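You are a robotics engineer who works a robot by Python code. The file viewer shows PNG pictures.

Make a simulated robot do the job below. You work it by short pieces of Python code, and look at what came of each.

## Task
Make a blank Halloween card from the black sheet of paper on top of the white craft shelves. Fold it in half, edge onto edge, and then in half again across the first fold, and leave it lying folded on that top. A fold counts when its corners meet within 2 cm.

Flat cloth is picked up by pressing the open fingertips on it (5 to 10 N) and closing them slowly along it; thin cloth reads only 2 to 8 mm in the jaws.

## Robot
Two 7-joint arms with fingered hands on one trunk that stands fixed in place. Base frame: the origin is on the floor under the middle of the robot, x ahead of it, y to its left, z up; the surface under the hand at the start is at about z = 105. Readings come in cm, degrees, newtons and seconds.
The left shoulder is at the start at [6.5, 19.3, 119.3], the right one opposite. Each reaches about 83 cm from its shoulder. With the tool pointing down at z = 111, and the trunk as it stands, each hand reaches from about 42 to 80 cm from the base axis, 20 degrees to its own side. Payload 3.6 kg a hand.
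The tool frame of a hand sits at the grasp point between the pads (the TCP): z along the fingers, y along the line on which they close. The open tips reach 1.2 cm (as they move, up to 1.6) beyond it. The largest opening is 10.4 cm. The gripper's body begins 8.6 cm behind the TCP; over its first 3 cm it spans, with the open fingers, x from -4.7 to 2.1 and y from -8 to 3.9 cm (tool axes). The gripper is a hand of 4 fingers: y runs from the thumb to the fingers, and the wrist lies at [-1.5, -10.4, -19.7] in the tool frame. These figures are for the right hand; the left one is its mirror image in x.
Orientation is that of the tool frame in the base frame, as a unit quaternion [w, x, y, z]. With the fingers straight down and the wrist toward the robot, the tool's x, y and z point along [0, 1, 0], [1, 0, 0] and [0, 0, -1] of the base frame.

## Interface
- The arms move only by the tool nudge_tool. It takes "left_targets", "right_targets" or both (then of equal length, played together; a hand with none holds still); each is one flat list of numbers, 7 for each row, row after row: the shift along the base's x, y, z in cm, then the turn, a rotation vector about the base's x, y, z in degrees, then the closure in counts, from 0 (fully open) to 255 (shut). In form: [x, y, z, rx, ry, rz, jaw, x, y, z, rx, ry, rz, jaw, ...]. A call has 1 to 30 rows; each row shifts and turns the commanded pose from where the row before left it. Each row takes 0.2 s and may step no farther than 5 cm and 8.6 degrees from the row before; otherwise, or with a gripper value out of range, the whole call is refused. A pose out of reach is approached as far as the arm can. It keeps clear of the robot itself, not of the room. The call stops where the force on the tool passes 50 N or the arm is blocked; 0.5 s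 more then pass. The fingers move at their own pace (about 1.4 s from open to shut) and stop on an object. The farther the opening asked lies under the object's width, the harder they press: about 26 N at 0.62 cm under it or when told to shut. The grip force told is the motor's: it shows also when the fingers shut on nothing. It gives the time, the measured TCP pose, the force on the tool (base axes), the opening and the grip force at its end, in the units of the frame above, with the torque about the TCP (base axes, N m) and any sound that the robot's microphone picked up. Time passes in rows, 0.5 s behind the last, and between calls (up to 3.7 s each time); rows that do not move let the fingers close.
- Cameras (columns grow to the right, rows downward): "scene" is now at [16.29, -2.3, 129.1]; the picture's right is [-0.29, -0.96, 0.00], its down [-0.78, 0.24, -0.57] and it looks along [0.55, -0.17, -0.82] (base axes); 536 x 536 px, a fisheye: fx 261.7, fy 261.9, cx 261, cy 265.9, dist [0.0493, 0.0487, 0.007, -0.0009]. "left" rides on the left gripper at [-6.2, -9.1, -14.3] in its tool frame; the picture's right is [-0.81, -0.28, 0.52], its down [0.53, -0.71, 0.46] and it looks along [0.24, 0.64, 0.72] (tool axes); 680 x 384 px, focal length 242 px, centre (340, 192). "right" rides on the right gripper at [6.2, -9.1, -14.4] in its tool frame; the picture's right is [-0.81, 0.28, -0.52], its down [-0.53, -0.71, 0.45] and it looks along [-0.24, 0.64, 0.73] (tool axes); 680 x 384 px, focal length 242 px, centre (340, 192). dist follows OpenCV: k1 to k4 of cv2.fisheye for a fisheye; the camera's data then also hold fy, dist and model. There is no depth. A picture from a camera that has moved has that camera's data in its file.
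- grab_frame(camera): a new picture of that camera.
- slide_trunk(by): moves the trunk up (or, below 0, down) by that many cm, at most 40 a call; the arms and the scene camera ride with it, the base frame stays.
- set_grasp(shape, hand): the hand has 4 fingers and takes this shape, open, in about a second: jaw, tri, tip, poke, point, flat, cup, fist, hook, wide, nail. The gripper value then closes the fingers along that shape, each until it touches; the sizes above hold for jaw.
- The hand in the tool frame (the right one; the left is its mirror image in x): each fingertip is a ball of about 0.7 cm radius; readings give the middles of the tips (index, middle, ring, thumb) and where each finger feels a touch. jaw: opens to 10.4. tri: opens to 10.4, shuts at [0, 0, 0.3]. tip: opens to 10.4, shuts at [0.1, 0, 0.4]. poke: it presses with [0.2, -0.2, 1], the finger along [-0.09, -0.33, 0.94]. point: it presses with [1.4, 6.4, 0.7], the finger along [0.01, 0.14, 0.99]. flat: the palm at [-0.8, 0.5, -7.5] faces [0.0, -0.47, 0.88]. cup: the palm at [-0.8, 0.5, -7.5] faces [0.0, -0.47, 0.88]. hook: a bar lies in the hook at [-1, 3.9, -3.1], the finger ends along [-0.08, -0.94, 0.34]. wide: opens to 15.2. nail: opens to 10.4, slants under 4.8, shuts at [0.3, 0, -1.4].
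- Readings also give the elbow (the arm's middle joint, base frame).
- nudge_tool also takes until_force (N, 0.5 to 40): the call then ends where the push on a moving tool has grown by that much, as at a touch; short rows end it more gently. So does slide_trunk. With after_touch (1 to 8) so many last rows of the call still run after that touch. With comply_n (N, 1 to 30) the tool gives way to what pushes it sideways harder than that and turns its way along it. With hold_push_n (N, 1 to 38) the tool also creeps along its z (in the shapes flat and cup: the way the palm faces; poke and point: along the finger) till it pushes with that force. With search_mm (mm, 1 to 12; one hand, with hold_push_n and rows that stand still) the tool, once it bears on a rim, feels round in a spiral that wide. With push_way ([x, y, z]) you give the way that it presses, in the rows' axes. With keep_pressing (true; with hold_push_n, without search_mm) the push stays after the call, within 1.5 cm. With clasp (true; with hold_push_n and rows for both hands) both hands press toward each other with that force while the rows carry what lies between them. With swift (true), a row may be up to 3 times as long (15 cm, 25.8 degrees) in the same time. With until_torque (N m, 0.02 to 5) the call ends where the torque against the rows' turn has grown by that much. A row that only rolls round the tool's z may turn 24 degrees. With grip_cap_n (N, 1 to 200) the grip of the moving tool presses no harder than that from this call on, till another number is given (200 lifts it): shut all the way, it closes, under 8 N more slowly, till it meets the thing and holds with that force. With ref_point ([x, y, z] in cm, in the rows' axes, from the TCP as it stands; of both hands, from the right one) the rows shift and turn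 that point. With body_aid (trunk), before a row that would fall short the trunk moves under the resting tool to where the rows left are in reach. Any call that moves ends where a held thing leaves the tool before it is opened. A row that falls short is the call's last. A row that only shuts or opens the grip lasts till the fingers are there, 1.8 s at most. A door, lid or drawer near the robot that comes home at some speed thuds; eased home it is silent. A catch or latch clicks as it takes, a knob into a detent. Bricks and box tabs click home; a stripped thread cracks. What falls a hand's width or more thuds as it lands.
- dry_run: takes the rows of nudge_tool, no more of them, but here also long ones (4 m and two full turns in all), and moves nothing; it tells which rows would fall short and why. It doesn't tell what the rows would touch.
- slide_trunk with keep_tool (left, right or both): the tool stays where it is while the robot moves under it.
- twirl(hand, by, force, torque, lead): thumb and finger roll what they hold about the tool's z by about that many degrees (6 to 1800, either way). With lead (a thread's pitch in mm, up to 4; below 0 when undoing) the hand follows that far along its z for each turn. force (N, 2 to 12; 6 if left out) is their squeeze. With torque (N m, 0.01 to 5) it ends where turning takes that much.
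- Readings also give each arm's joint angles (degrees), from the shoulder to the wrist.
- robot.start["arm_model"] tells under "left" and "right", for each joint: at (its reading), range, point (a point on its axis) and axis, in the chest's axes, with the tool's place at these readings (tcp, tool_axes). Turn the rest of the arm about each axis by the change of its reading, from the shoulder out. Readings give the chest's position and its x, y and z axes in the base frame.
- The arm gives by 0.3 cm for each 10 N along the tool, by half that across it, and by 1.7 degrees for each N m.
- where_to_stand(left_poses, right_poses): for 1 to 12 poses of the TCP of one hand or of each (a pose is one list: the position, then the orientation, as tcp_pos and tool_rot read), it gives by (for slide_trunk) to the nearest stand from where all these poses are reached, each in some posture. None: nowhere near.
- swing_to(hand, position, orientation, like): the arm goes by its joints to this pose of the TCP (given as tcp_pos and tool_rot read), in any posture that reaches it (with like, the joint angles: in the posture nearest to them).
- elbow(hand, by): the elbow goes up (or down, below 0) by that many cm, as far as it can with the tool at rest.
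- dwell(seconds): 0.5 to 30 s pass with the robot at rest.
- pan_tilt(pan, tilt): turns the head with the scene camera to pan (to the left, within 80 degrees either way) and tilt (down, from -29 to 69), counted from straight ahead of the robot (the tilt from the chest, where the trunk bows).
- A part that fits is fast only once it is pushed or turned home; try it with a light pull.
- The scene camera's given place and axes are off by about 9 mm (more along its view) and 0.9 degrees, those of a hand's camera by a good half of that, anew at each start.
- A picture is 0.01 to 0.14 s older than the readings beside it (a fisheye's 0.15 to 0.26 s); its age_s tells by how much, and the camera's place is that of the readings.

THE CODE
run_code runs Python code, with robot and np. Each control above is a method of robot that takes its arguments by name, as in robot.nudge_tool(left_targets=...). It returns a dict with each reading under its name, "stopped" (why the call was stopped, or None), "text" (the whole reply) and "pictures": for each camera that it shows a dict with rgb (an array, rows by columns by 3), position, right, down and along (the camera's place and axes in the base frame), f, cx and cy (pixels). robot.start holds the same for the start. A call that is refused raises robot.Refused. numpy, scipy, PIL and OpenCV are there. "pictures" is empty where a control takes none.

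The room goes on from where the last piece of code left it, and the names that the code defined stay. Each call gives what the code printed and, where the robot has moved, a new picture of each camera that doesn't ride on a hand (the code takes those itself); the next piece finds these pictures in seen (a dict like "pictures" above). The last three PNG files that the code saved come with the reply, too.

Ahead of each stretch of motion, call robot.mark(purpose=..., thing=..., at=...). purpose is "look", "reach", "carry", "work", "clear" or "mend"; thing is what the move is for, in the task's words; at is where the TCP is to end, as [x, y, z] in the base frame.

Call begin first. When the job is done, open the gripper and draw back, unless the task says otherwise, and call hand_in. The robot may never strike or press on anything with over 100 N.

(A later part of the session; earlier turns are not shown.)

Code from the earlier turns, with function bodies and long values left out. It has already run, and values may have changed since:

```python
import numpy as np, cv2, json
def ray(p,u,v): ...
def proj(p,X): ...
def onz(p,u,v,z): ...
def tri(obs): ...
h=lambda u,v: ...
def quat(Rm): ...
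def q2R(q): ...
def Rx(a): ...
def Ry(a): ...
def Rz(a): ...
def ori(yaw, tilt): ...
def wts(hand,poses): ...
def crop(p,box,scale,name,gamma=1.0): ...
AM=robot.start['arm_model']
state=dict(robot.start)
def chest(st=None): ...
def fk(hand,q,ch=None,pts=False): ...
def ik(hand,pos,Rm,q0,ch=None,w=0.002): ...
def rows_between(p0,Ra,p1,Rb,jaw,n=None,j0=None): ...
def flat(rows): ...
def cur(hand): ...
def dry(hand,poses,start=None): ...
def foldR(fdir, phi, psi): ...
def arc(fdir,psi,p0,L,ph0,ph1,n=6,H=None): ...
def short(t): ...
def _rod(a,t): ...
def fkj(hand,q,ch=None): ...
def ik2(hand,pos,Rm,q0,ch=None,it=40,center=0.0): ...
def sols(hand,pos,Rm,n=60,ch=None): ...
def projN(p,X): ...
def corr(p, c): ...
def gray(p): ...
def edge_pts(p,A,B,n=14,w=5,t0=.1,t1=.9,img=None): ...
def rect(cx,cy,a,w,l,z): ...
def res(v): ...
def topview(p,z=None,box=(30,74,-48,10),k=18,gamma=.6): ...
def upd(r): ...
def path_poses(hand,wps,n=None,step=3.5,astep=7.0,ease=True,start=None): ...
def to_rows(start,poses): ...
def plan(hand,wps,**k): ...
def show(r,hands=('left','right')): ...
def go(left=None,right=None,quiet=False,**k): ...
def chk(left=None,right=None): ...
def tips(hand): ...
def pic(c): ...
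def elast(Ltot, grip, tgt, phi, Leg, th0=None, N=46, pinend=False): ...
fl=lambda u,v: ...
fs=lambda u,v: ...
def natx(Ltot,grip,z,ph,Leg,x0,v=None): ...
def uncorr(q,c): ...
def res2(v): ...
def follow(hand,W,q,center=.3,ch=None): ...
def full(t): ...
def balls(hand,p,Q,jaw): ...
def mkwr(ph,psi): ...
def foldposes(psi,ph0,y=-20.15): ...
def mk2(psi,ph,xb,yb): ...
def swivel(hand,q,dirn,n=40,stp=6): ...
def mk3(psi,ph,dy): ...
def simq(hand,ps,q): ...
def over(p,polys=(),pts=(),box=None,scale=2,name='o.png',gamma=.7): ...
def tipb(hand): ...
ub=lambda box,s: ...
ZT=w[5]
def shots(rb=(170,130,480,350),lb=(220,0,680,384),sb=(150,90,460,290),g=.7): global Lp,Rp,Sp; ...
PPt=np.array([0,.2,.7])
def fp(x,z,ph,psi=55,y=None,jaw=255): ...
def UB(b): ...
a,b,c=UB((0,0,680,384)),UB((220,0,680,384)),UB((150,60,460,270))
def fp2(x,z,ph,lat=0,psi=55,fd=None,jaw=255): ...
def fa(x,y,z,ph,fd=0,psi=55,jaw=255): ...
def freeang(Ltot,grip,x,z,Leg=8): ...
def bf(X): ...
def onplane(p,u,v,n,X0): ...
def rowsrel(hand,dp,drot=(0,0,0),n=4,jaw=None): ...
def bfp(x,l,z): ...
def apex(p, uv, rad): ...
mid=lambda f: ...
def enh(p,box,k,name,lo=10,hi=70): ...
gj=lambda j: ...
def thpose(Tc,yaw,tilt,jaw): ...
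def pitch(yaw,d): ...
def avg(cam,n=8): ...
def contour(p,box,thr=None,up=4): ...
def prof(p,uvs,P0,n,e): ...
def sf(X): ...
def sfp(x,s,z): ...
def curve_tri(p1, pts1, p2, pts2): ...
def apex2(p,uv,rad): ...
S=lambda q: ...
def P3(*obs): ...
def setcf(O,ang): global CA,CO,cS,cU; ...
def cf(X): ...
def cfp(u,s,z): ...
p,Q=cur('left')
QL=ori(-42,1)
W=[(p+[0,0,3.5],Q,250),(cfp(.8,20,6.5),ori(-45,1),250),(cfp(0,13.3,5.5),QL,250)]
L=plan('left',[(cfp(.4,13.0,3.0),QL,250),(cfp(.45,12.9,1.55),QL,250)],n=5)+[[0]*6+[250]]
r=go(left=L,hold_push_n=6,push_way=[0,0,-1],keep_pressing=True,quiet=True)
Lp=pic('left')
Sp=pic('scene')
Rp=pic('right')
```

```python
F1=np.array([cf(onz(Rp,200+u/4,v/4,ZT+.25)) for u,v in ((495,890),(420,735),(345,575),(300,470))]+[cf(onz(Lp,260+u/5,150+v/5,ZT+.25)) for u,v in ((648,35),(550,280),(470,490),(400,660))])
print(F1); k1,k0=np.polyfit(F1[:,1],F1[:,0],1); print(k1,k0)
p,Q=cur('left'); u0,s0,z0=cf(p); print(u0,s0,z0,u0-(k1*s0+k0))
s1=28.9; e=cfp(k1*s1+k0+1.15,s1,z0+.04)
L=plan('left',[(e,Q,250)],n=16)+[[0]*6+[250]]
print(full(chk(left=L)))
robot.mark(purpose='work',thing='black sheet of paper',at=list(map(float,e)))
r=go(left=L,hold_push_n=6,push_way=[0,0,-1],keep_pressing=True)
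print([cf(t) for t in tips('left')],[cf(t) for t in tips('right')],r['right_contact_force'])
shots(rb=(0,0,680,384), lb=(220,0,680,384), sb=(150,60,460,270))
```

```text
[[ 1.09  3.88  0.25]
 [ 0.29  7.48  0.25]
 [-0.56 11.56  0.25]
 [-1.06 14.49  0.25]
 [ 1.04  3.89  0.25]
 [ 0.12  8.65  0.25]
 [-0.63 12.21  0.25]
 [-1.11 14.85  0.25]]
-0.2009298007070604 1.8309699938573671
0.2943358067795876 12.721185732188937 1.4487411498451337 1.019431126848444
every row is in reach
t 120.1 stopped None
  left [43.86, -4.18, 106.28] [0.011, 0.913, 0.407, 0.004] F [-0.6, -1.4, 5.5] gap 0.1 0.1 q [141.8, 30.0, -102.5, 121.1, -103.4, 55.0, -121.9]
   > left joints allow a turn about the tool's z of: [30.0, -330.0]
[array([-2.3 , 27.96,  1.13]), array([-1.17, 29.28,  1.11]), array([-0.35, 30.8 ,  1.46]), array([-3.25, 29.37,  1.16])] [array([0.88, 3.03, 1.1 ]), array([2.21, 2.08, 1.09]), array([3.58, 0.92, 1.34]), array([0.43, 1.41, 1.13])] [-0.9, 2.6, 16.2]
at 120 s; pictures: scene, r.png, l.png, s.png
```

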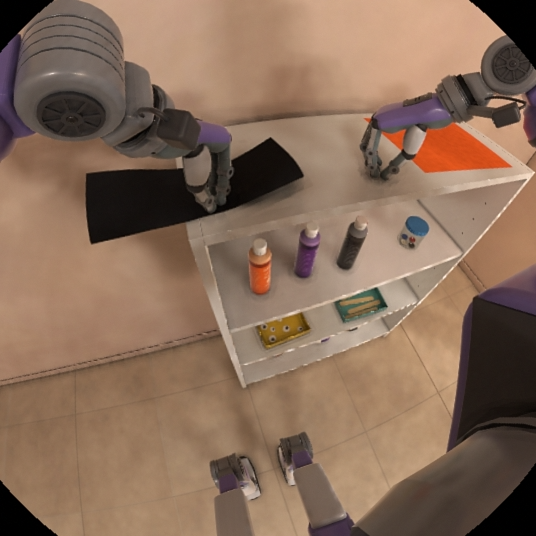

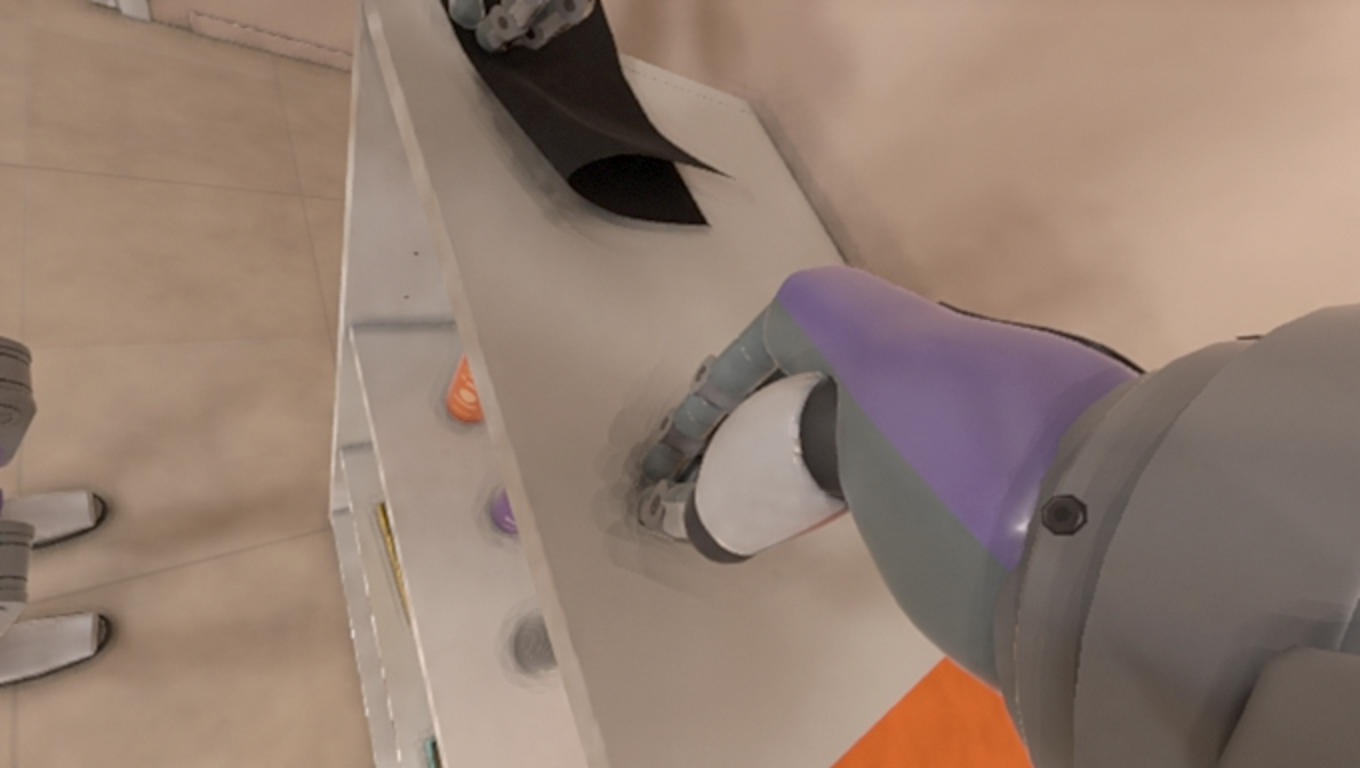

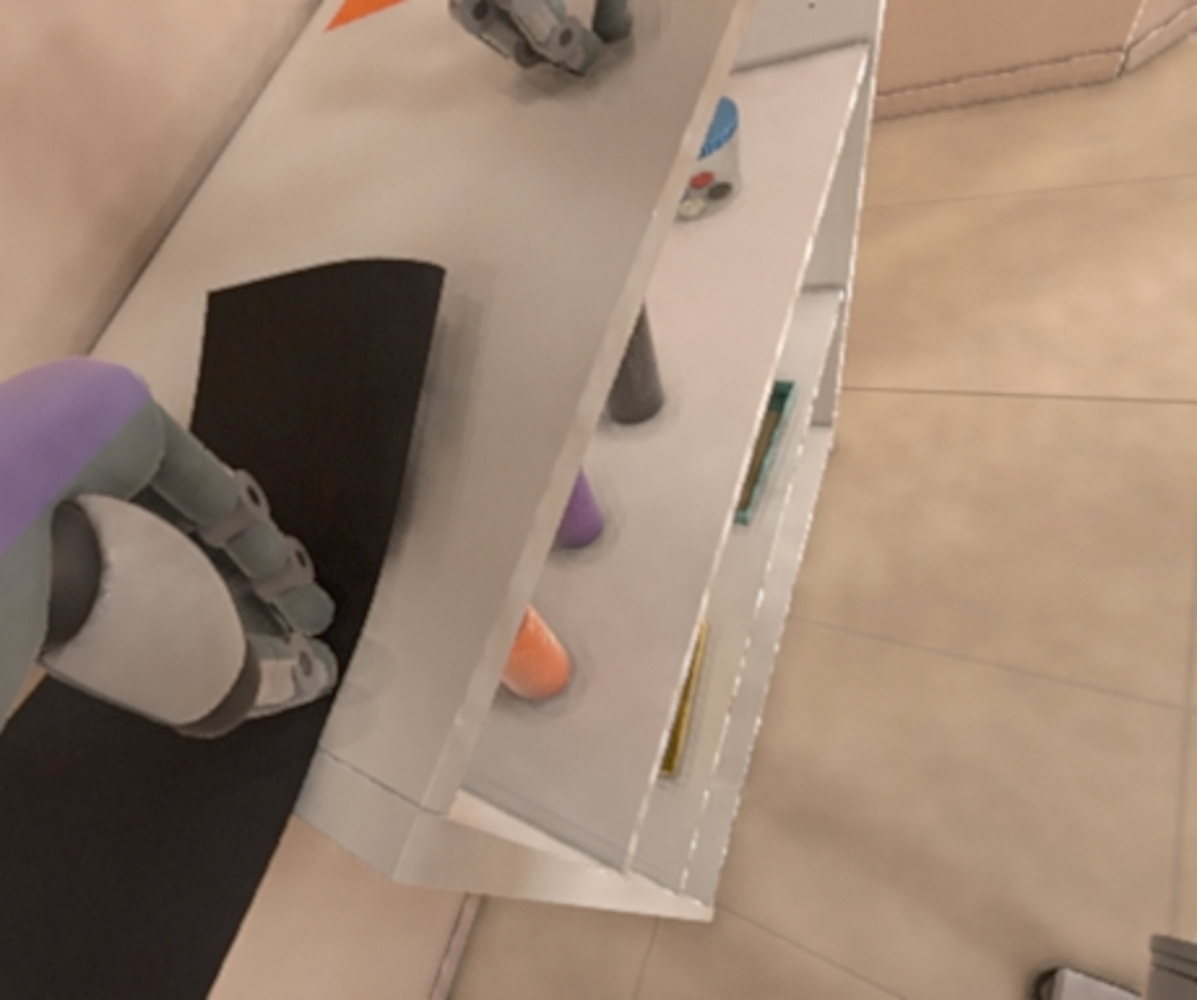

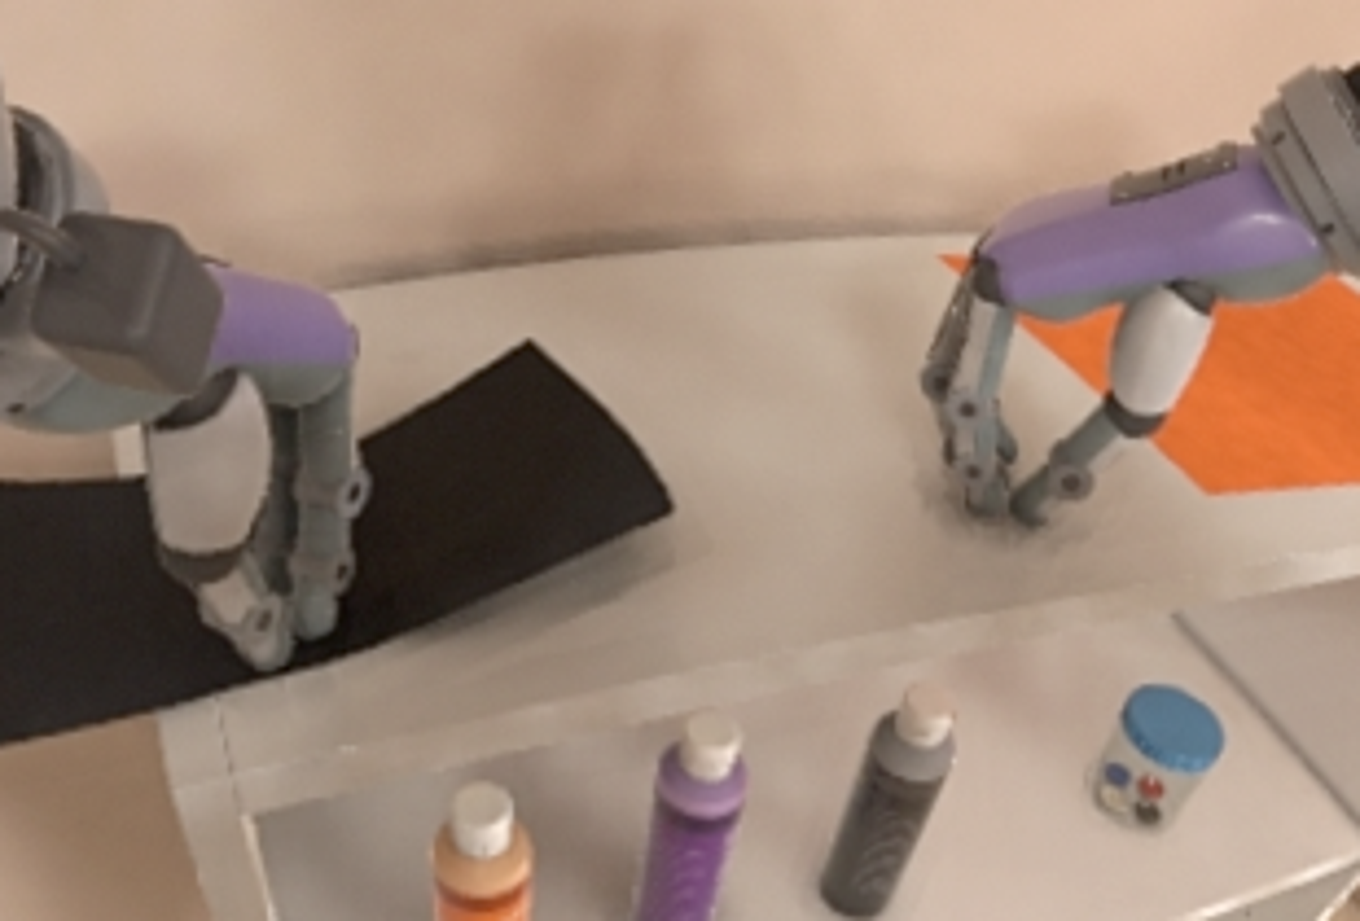

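```python
C={}
C['NR']=P3((Sp,*c(675,512)),(Lp,*b(445,269)),(Rp,*a(567,181)))
C['FRtop']=P3((Sp,*c(529,338)),(Lp,*b(208,293)),(Rp,*a(735,178)))
for k_,v in C.items(): print(k_,v[0]-[0,0,ZT],v[1])
print('FRlow',onz(Rp,*a(710,225),ZT+.1))
Ra=avg('right'); crop(Ra,(230,20,390,130),8,'r.png',.5)
crop(Sp,(70,120,320,260),5,'s.png',.7)
print(state['right_fingertips'],state['right_contact_force'],state['right_ft_torque'],tips('right'))
```

```text
NR [ 43.98 -17.3    2.39] [0.1, 0.17, 0.07]
FRtop [ 54.72 -15.99   3.48] [0.06, 0.1, 0.05]
FRlow [ 55.07 -16.43 104.87]
[[0.58, 0.76, 0.38], [-1.05, 0.81, 0.4], [-2.85, 0.73, 0.16], [-0.05, -0.8, 0.32]] [-0.9, 2.6, 16.2] [-0.03, 0.17, 0.0] [[ 43.74 -30.27 105.87]
 [ 44.92 -31.39 105.86]
 [ 46.13 -32.73 106.11]
 [ 43.07 -31.81 105.9 ]]
at 120 s; pictures: r.png, s.png
```

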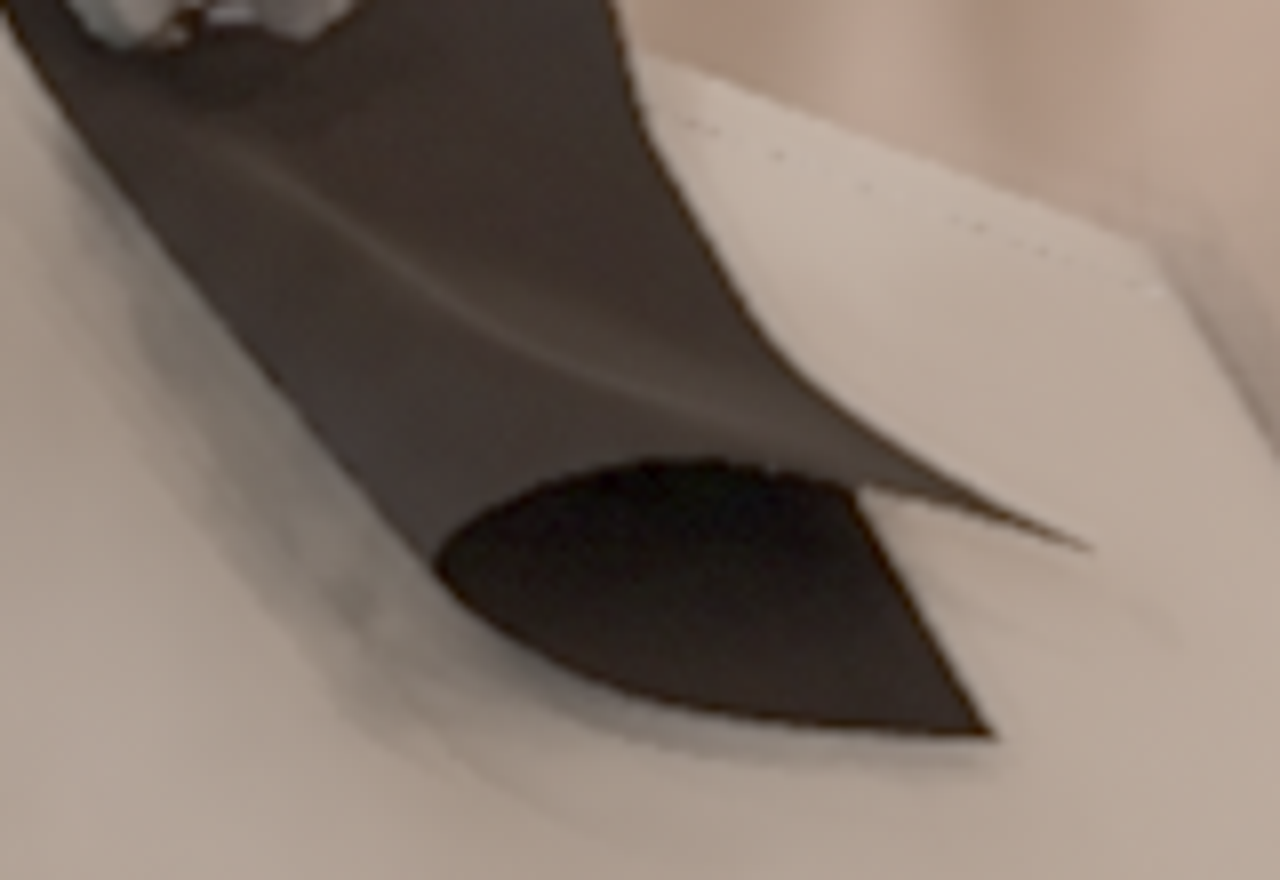

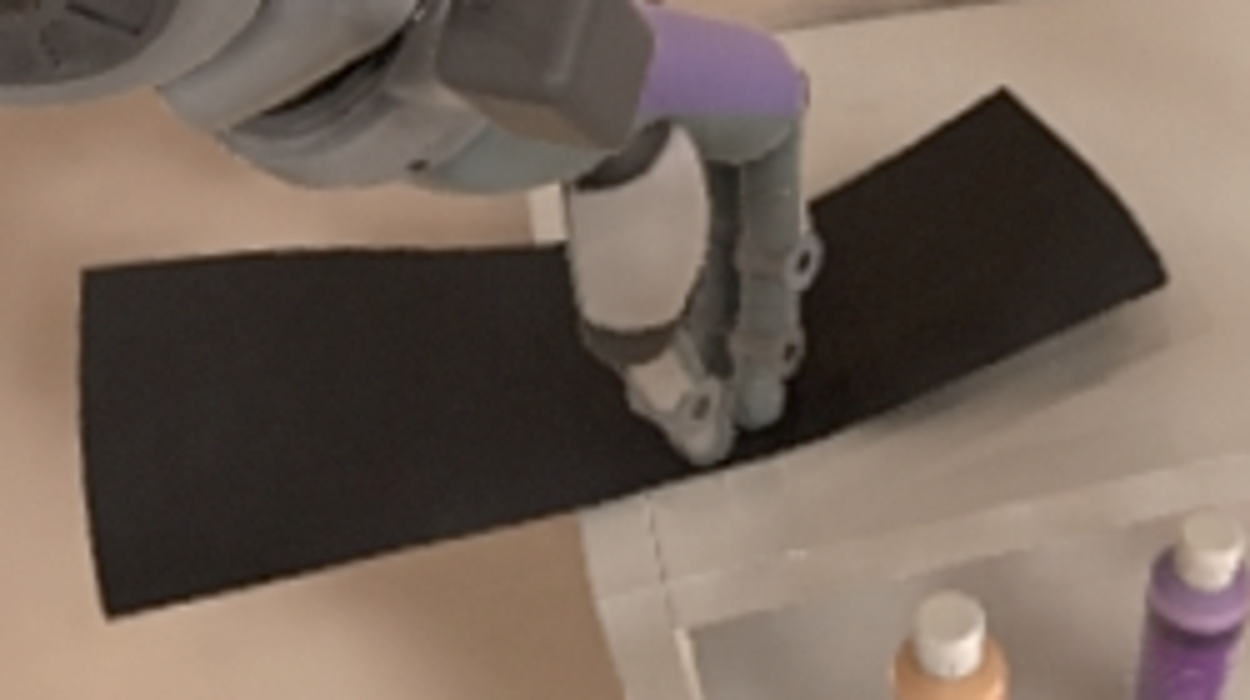

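```python
print(AM['left']['range'], state['left_joint angles'])
qL=np.array(state['left_joint angles'])
def rollpath(fd,psi,E0,shift,phend=160,zend=4.5):
    # E0: grip point at the start; flap length 29; shift: how far the base is slid toward the left hand
    f=Rz(fd)@[1.,0,0]; out=[]
    for t,z,ph in ((0,1,18),(.14,5,45),(.3,9,70),(.5,12,95),(.7,10.5,125),(.87,7.5,145),(1,zend,160)):
        P=np.r_[E0,ZT]+f*t*(27.5-shift)+[0,0,z]; Q=foldR(fd,18+(ph-18)*(phend-18)/142,psi); out.append((P-Q@PPt,Q))
    return out
rg=np.array(AM['left']['range'])
for fd in (-90,-75,-60):
  for psi in (25,40,55):
    for shift in (0,9):
        E0=np.array([45.,2.]); W=rollpath(fd,psi,E0,shift)
        best=None
        for q0,P in sols('left',W[0][0],W[0][1],n=24):
            q=q0; es=[]
            for p_,Q_ in W: q,e,P=ik2('left',p_,Q_,q,center=.3); es.append(e)
            m=np.minimum(q-rg[:,0],rg[:,1]-q).min()
            print(fd,psi,shift,'start',q0.round(),'end',q.round(),'e %.1f'%max(es)) if max(es)<.3 and (best is None or (q0[5]>0)!=best) else None
            if max(es)<.3 and best is None: best=q0[5]>0
            elif max(es)<.3 and (q0[5]>0)!=best: break
```

```text
[[-66.0, 170.0], [-23.0, 147.0], [-147.0, 147.0], [2.0, 144.0], [-164.0, 164.0], [-115.0, 115.0], [-172.0, 172.0]] [141.8, 30.0, -102.5, 121.1, -103.4, 55.0, -121.9]
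at 120 s; pictures: none, as the robot has not moved
```

```python
for fd,psi,shift in ((-90,45,9),(-70,45,9),(-70,45,0),(-70,25,9)):
    W=rollpath(fd,psi,np.array([45.,2.]),shift); print('---',fd,psi,shift)
    for i in (0,3,6):
        p_,Q_=W[i]; print(p_,'z',Q_[:,2],'wrist',p_+Q_@[1.5,-10.4,-19.7])
        for q0,P in sols('left',p_,Q_,n=30): print('     ',q0.round(),'elbow',P[3].round())
```

```text
--- -90 45 9
[ 44.51   2.53 105.73] z [ 0.71 -0.67 -0.22] wrist [ 31.64  20.   100.48]
      [ 24.  28. -15. 130. 117. -18. -94.] elbow [ 8. 33. 90.]
      [  32.   44.  -30.  130. -159.  -10. -172.] elbow [11. 40. 95.]
      [  34.   47.  -34.  130. -142.  -12.  172.] elbow [12. 41. 97.]
      [  43.   54.  -45.  130. -116.  -19.  150.] elbow [ 14.  43. 100.]
      [ 85.  62. -95. 130. -95. -43. 136.] elbow [ 21.  45. 109.]
      [ 24. -23.  16. 130. -96.  73.  99.] elbow [ 8.  8. 89.]
      [ 23.  26. -14. 130. -65.  20.  88.] elbow [ 8. 33. 90.]
      [ 46.  55. -50. 130.  68.  21. -34.] elbow [ 15.  44. 101.]
[ 44.51  -7.09 117.28] z [ 0.71  0.06 -0.7 ] wrist [ 31.64   1.96 133.12]
      [ 119.   21.  -62.  123. -116.   84.  172.] elbow [ 37.  28. 121.]
[ 44.51 -16.9  109.63] z [ 0.71  0.66 -0.24] wrist [ 31.64 -27.43 124.53]
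--- -70 45 9
[ 44.35   2.33 105.73] z [ 0.89 -0.39 -0.22] wrist [ 26.28  14.35 100.48]
      [ 34.  42. -45. 138. -72. -29.  83.] elbow [12. 39. 94.]
      [ 74.  54. -90. 138. -73. -59.  97.] elbow [ 22.  43. 104.]
      [-60. 143.  38. 138. -65. -94. 111.] elbow [ 33.  37. 118.]
      [  12.    8.  -16.  138. -119.   14.  116.] elbow [ 2. 23. 88.]
      [   8.  -23.   -1.  138. -106.   46.   90.] elbow [ 0.  7. 90.]
      [  23.   30.  -31.  138.  118.   15. -112.] elbow [ 7. 34. 91.]
[ 47.65  -6.71 117.28] z [ 0.64  0.3  -0.7 ] wrist [ 32.46  -2.61 133.12]
      [ 106.    3.  -50.  116. -140.  111.  172.] elbow [ 38.  19. 114.]
      [ 133.   17.  -77.  116. -118.   86. -167.] elbow [ 36.  26. 128.]
      [ 159.   17. -103.  116. -107.   61. -157.] elbow [ 30.  26. 139.]
[ 51.   -15.93 109.63] z [ 0.44  0.87 -0.24] wrist [ 42.51 -30.22 124.53]
--- -70 45 0
[ 44.35   2.33 105.73] z [ 0.89 -0.39 -0.22] wrist [ 26.28  14.35 100.48]
      [ 34.  42. -45. 138. -72. -29.  83.] elbow [12. 39. 94.]
      [ 74.  54. -90. 138. -73. -59.  97.] elbow [ 22.  43. 104.]
      [-60. 143.  38. 138. -65. -94. 111.] elbow [ 33.  37. 118.]
      [  12.    8.  -16.  138. -119.   14.  116.] elbow [ 2. 23. 88.]
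      [   8.  -23.   -1.  138. -106.   46.   90.] elbow [ 0.  7. 90.]
      [  23.   30.  -31.  138.  118.   15. -112.] elbow [ 7. 34. 91.]
[ 49.18 -10.94 117.28] z [ 0.64  0.3  -0.7 ] wrist [ 33.99  -6.84 133.12]
      [ 108.   -2.  -54.  107. -143.  107.  172.] elbow [ 38.  16. 116.]
      [ 137.   10.  -82.  107. -118.   81. -167.] elbow [ 36.  22. 130.]
[ 54.08 -24.38 109.63] z [ 0.44  0.87 -0.24] wrist [ 45.58 -38.68 124.53]
--- -70 25 9
[ 44.49   2.52 105.78] z [ 0.69 -0.67 -0.28] wrist [ 30.84  19.68 101.6 ]
      [ 28.  39. -24. 132. 122.  -4. -90.] elbow [10. 38. 93.]
      [  30.   43.  -28.  132. -155.   -3. -172.] elbow [11. 39. 95.]
      [  31.   43.  -29.  132. -138.   -3.  172.] elbow [11. 40. 95.]
      [  33.   46.  -32.  133. -112.   -6.  147.] elbow [12. 41. 96.]
      [ 85.  63. -94. 132. -86. -42. 133.] elbow [ 21.  46. 110.]
      [ 130.   47. -147.  132.  -78.  -72.  139.] elbow [ 29.  41. 121.]
      [  23.  -23.   14.  132. -102.   71.  108.] elbow [ 7.  8. 89.]
      [ 26.  35. -21. 133. -73.   8. 104.] elbow [ 9. 37. 92.]
      [ 28.  40. -25. 133. -45.   3.  78.] elbow [10. 38. 94.]
      [ 44.  55. -46. 132.  85.  18. -46.] elbow [ 14.  44. 100.]
[ 47.84  -6.66 117.42] z [ 0.37  0.22 -0.9 ] wrist [ 38.3   -0.82 136.74]
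      [ 131.   18.  -72.  104. -101.   83. -172.] elbow [ 36.  26. 127.]
      [ 157.   19. -102.  104.  -82.   56. -171.] elbow [ 30.  27. 138.]
[ 51.23 -15.98 109.68] z [ 0.11  0.94 -0.31] wrist [ 49.41 -31.35 125.77]
at 120 s; pictures: none, as the robot has not moved
```

```python
p,Q=cur('right')
Q5=ori(45,6)
R_=plan('right',[(p+[0.6,-1.0,4],Q,250),(np.array([46.0,-34.5,113]),Q5,250)],step=2.5); print(full(chk(right=R_)))
robot.mark(purpose='clear',thing='black sheet of paper',at=[46,-34.5,113])
r=go(right=R_,quiet=True)
p,Q=cur('left'); e=np.array([45.8,-19.3,p[2]])
L=plan('left',[(e,Q,250)],n=10); print(full(chk(left=L)))
robot.mark(purpose='mend',thing='black sheet of paper',at=list(map(float,e)))
r=go(left=L,hold_push_n=8,push_way=[0,0,-1],keep_pressing=True)
print(r['left_ft_torque'])
shots(rb=(0,0,680,384), lb=(220,0,680,384), sb=(150,60,460,270))
```

```text
every row is in reach
every row is in reach
t 124.4 stopped None
  left [45.85, -19.37, 106.26] [0.009, 0.914, 0.407, 0.004] F [0.6, 3.5, 7.1] gap 0.28 0.0 q [137.7, 2.4, -98.6, 95.4, -102.4, 57.7, -120.0]
   > left joints allow a turn about the tool's z of: [30.0, -70.0]
[0.1, 0.05, -0.05]
at 124 s; pictures: scene, r.png, l.png, s.png
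```

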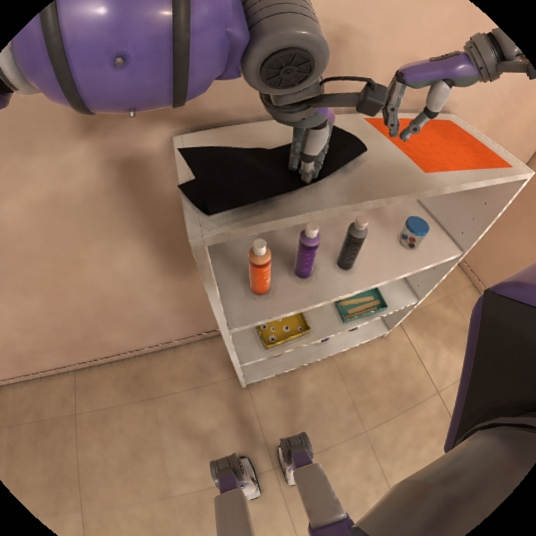

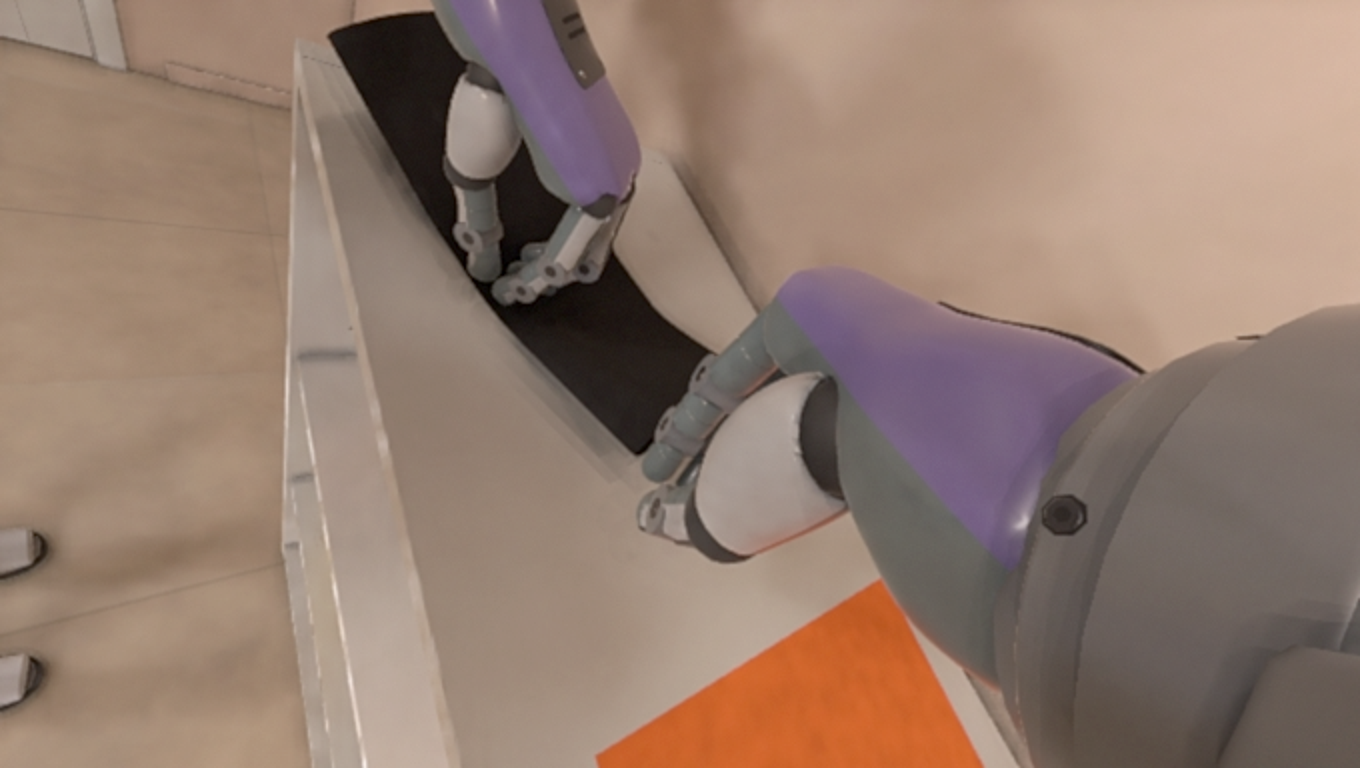

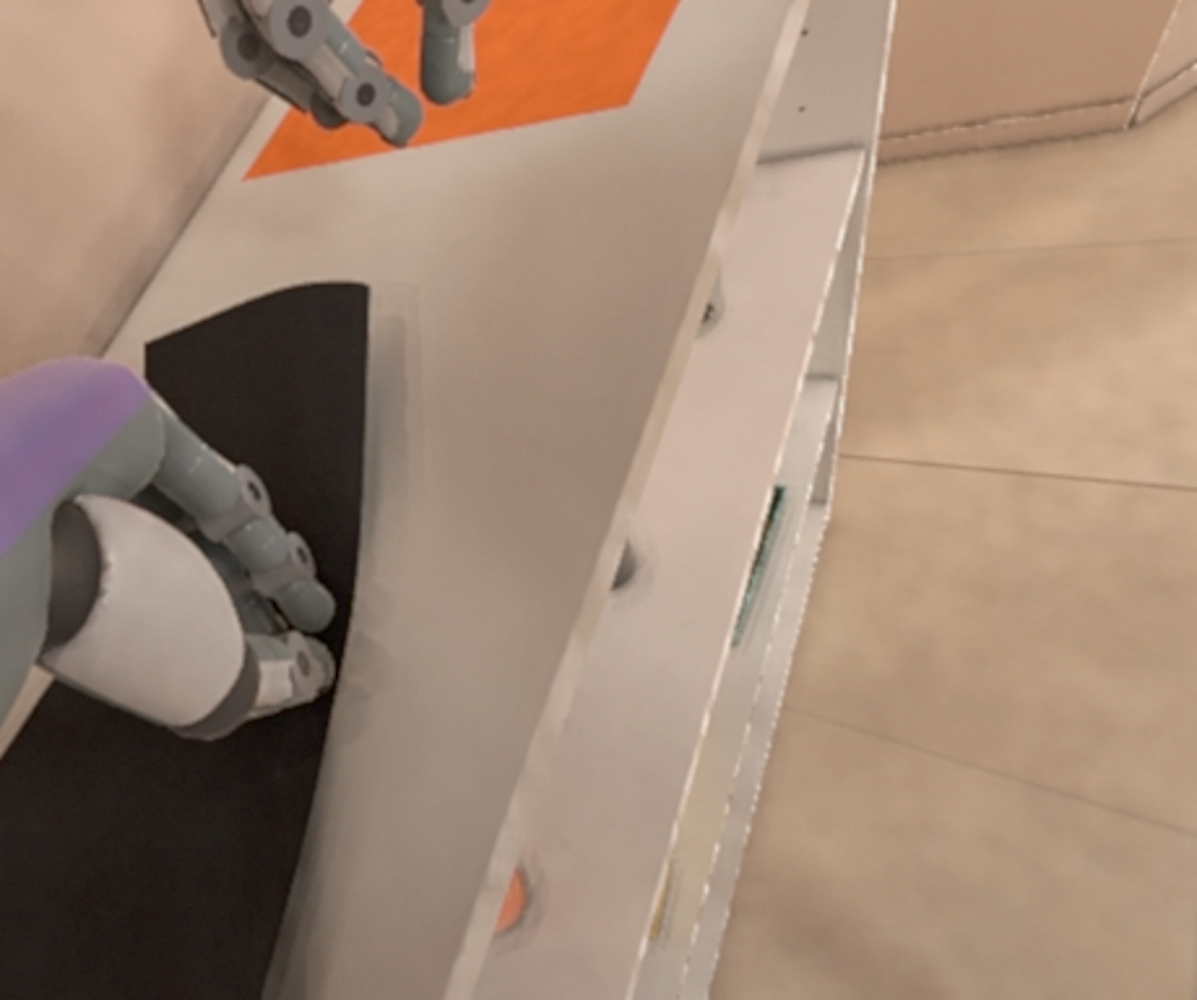

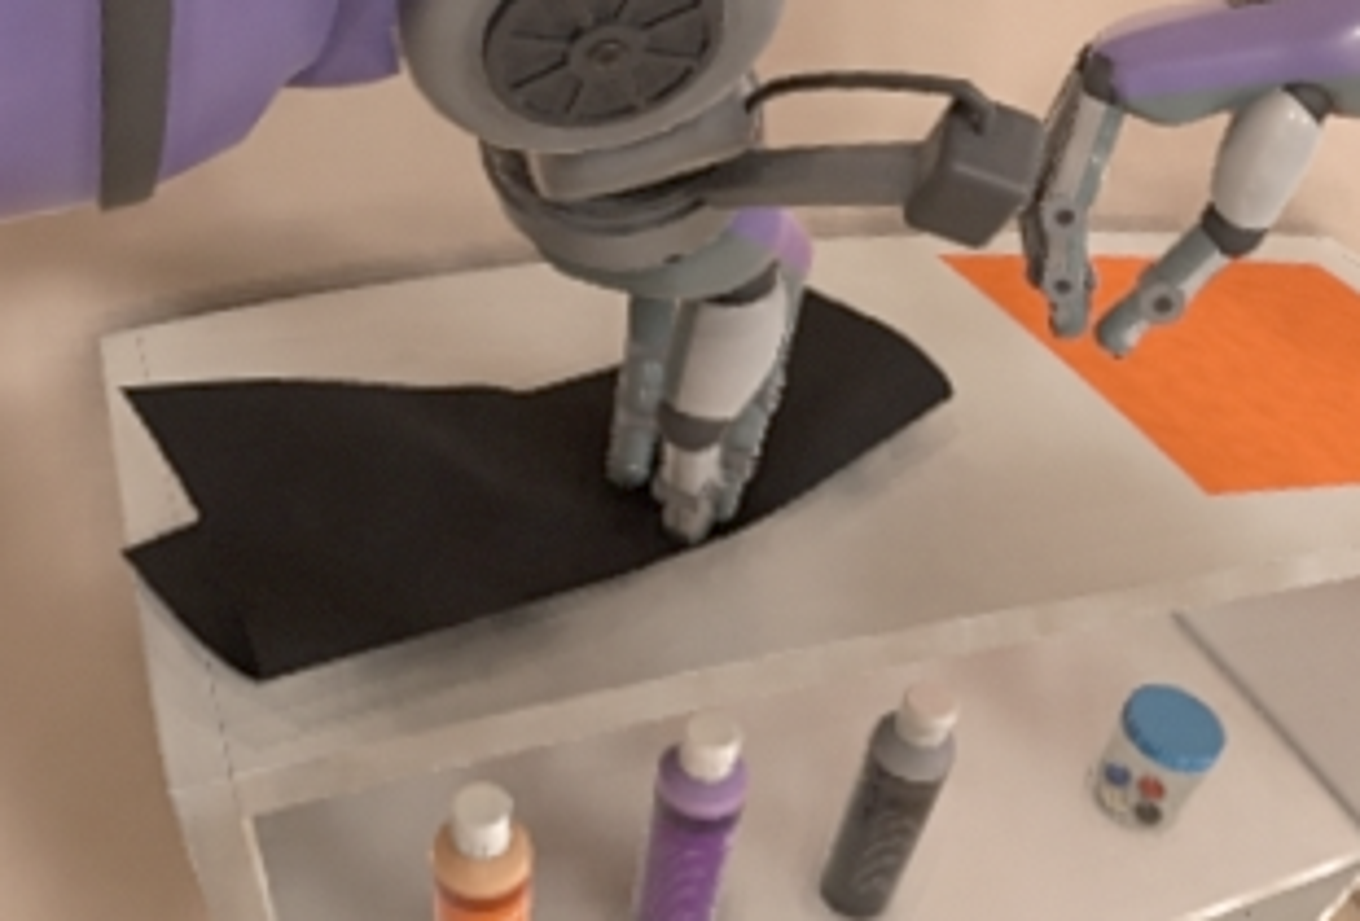

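```python
C={}
C['NR']=P3((Sp,*c(953,395)),(Lp,*b(369,286)),(Rp,*a(638,456)))
C['NL']=P3((Sp,*c(258,682)),(Rp,*a(327,36)))
C['FRtop']=P3((Sp,*c(803,289)),(Lp,*b(145,344)))
for k_,v in C.items(): print(k_,v[0]-[0,0,ZT],v[1])
print('FLlow',onz(Sp,*c(121,551),ZT+.1))
for X,e in curve_tri(Sp,[c(400,640),c(550,593),c(680,551),c(760,518),c(850,462)],Rp,[a(*uv) for uv in ((327,36),(380,135),(430,215),(470,278),(510,330),(570,390),(638,456))]): print('fold',X-[0,0,ZT],e)
print([onz(Lp,*b(*uv),ZT+.2)[:2] for uv in ((320,775),(335,695),(352,615),(362,520))],[onz(Rp,*a(*uv),ZT+.2)[:2] for uv in ((450,248),(480,290),(510,330))])
print(tips('left'))
```

```text
NR [ 49.05 -31.82   2.2 ] [0.09, 0.12, 0.03]
NL [40.07 -3.11  2.38] [0.02, 0.02]
FRtop [ 50.27 -24.61   7.21] [0.6, 0.6]
FLlow [ 51.02   0.29 104.87]
fold [41.15 -7.41  1.72] 0.0
fold [ 42.47 -12.51   1.18] 0.01
fold [ 56.32 -24.6   -9.77] 0.0
fold [ 45.72 -21.74   0.03] 0.0
fold [ 43.09 -23.04   3.9 ] 0.0
[array([ 43.99, -16.07]), array([ 44.6 , -18.15]), array([ 45.21, -20.48]), array([ 46.41, -23.54])] [array([ 44.06, -16.71]), array([ 44.94, -19.71]), array([ 45.83, -22.47])]
[[ 46.05 -20.36 105.81]
 [ 47.21 -19.11 105.89]
 [ 48.32 -17.79 106.22]
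 [ 45.18 -18.7  106.02]]
at 124 s; pictures: none, as the robot has not moved
```

```python
setcf((48.95,-31.95),17.3)
Q6=ori(35,6)
def thumbat(X,Q): return np.array(X)-Q@np.array([0,-.85,.3])
W=[(thumbat(cfp(.7,1.7,5.8),Q6),Q6,250),(thumbat(cfp(.7,1.7,3.4),Q6),Q6,250),(thumbat(cfp(.7,1.7,1.3),Q6),Q6,250)]
R_=plan('right',W,step=1.6); print(len(R_),full(chk(right=R_)))
robot.mark(purpose='work',thing='black sheet of paper',at=list(map(float,W[-1][0])))
r=go(right=R_[:4],quiet=True)
r=go(right=R_[4:]+[[0]*6+[250]]*4,hold_push_n=22,push_way=[0,0,-1],keep_pressing=True)
print([cf(t) for t in tips('right')],r['right_ft_torque'],r['right_fingertips'])
shots(rb=(0,0,680,384), lb=(220,0,680,384), sb=(150,60,460,270))
```

```text
10 every row is in reach
t 128.2 stopped None
  right [49.6, -29.62, 106.36] [0.028, 0.46, 0.886, 0.048] F [-1.5, -4.3, 21.7] gap 0.29 0.1 q [-17.8, 101.3, 50.3, 110.2, 104.9, -49.1, -8.4]
   > left_mean force: [-1.94, 0.09, 8.99]
   > right_mean force: [-3.99, -4.32, 25.85]
   > right joints allow a turn about the tool's z of: [180.0, -160.0]
[array([1.9 , 2.83, 1.29]), array([2.44, 1.29, 1.29]), array([ 2.89, -0.46,  1.53]), array([0.68, 1.81, 1.31])] [-0.14, 0.21, 0.0] [[0.58, 0.76, 0.38], [-1.05, 0.81, 0.4], [-2.85, 0.73, 0.16], [-0.01, -0.7, 0.2]]
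at 128 s; pictures: scene, r.png, l.png, s.png
```

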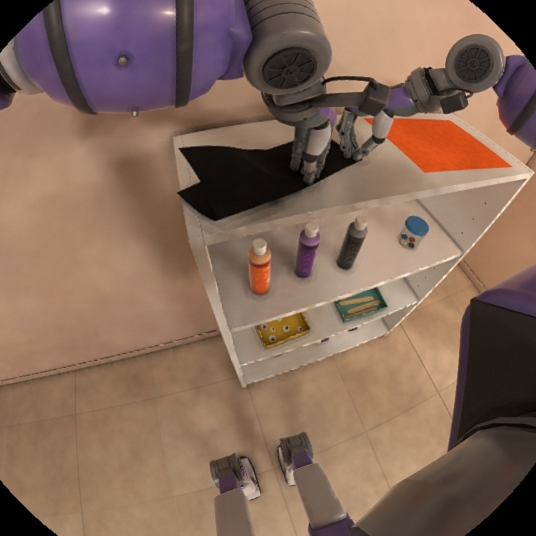

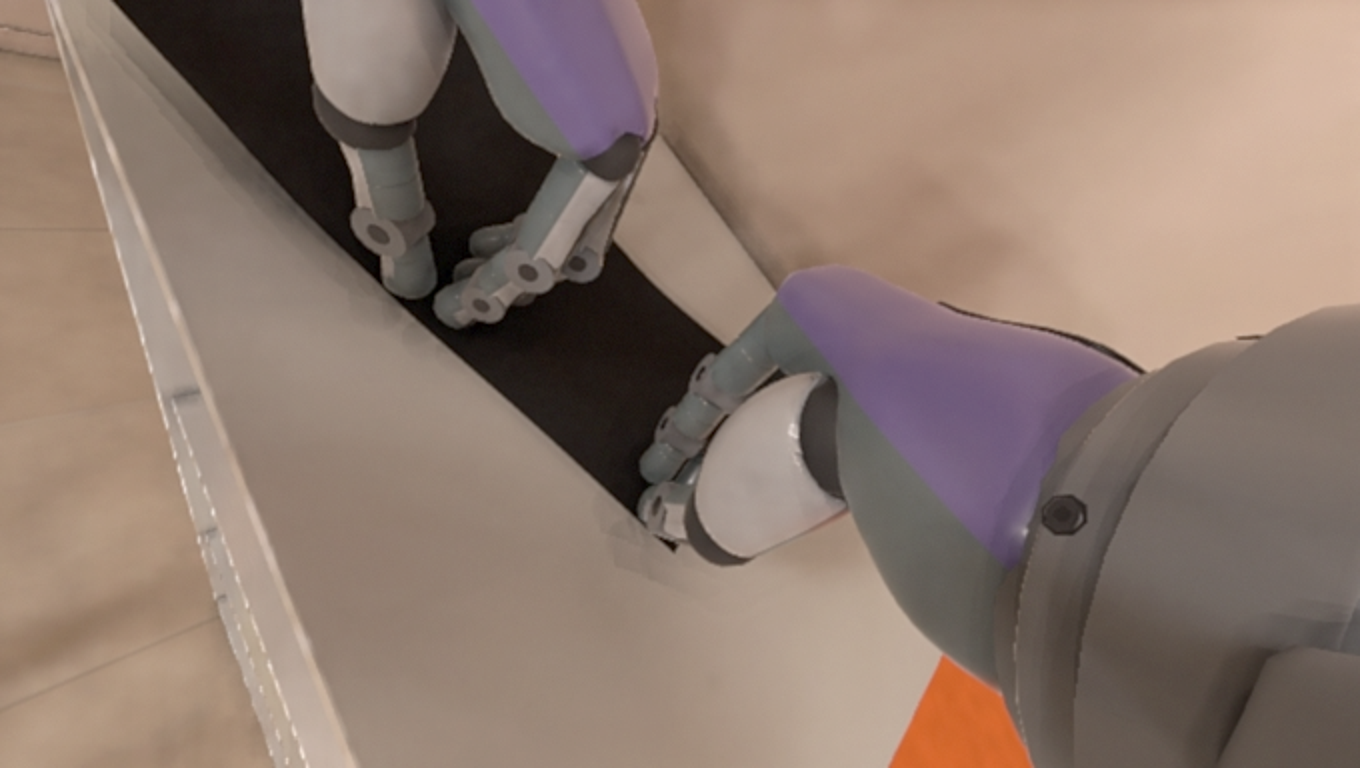

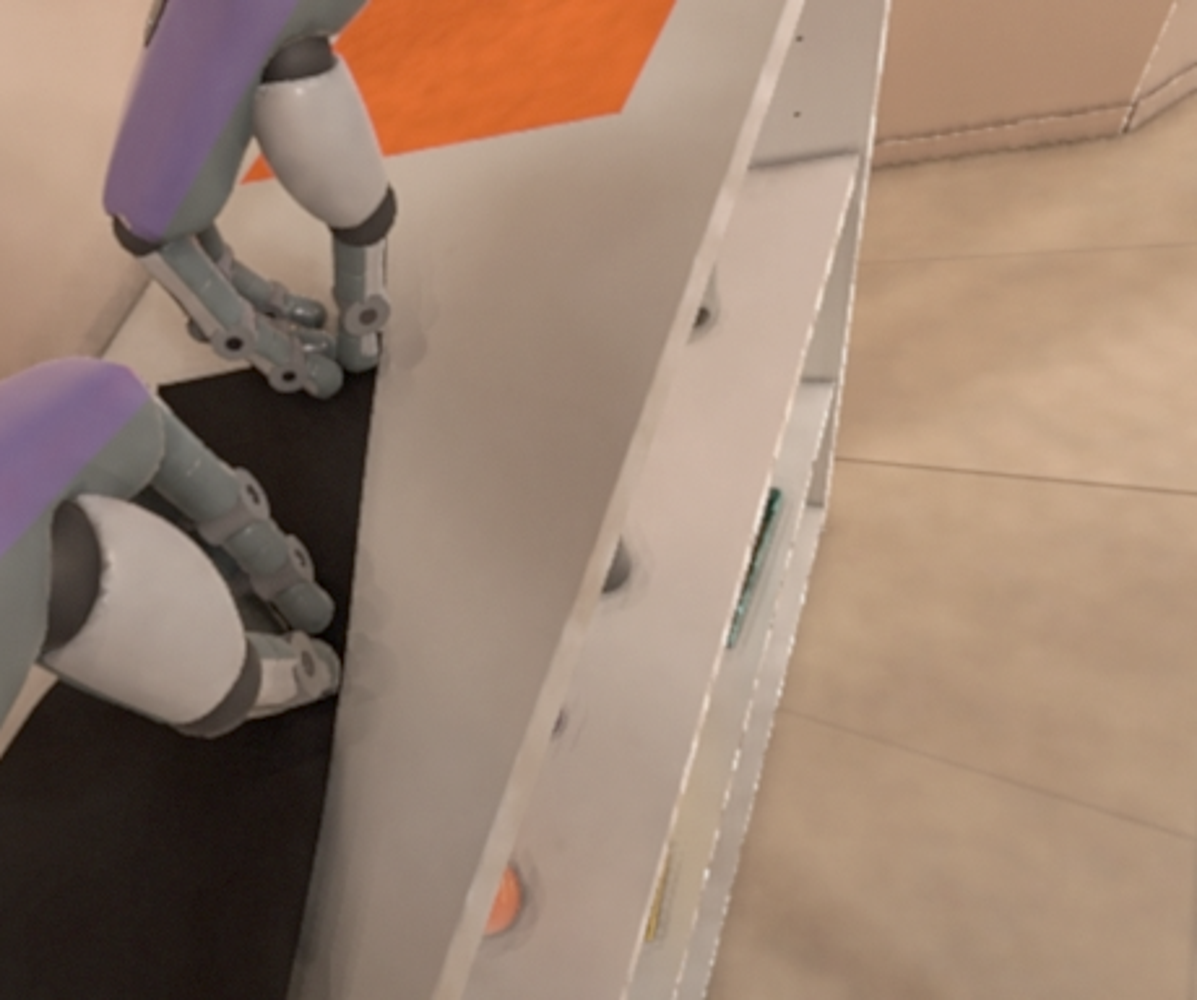

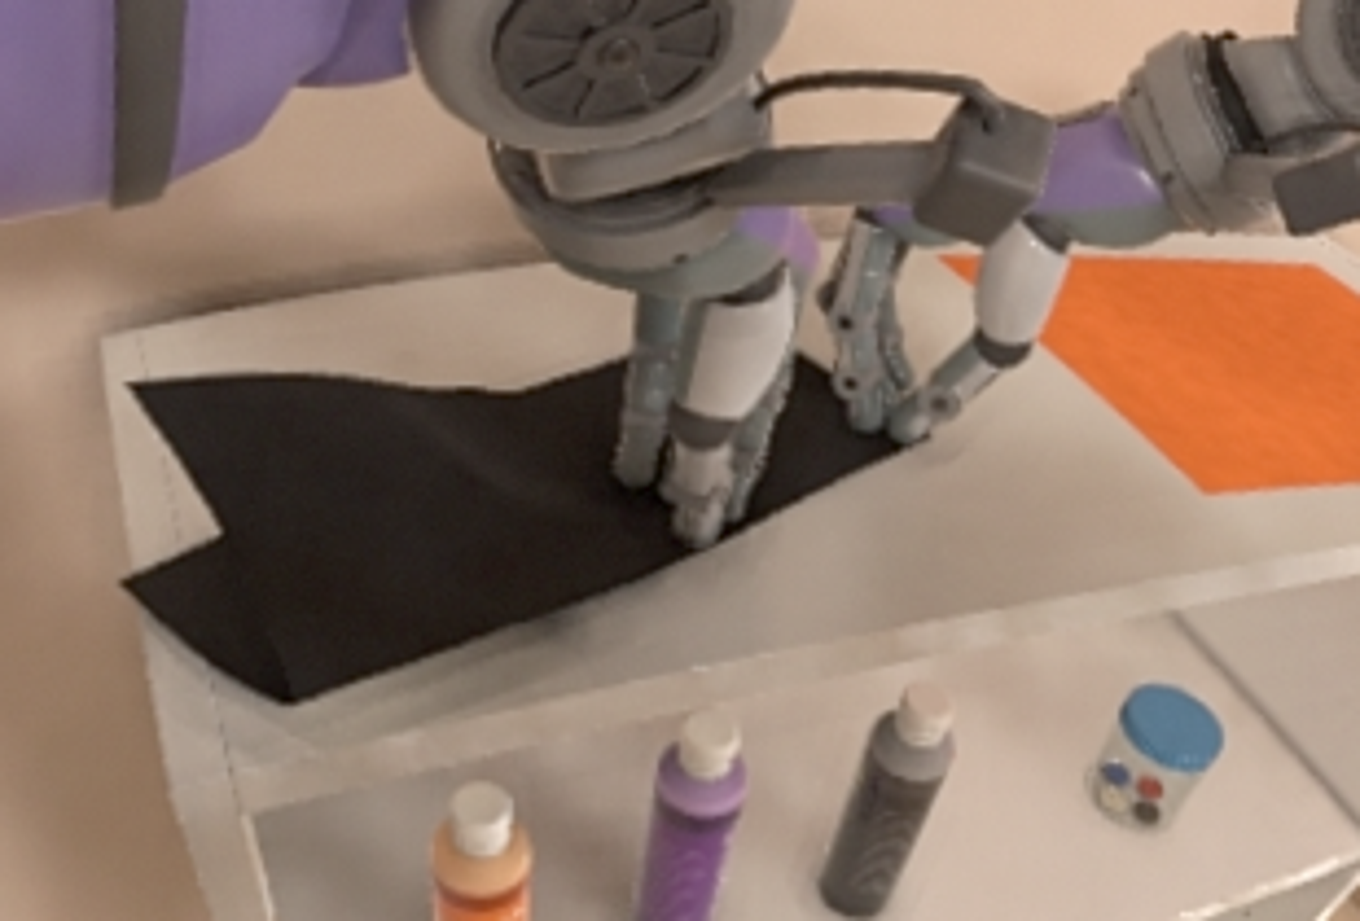

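```python
p,Q=cur('right')
R_=plan('right',[(p+[0,-.3,3],Q,250),(p+[0,-3,6],Q,250)],step=2.2)
robot.mark(purpose='clear',thing='black sheet of paper',at=list(map(float,p+[0,-3,6])))
r=go(right=R_,quiet=True)
shots(rb=(0,0,680,384), lb=(220,0,680,384), sb=(150,60,460,270))
```

```text
at 130 s; pictures: scene, r.png, l.png, s.png
```

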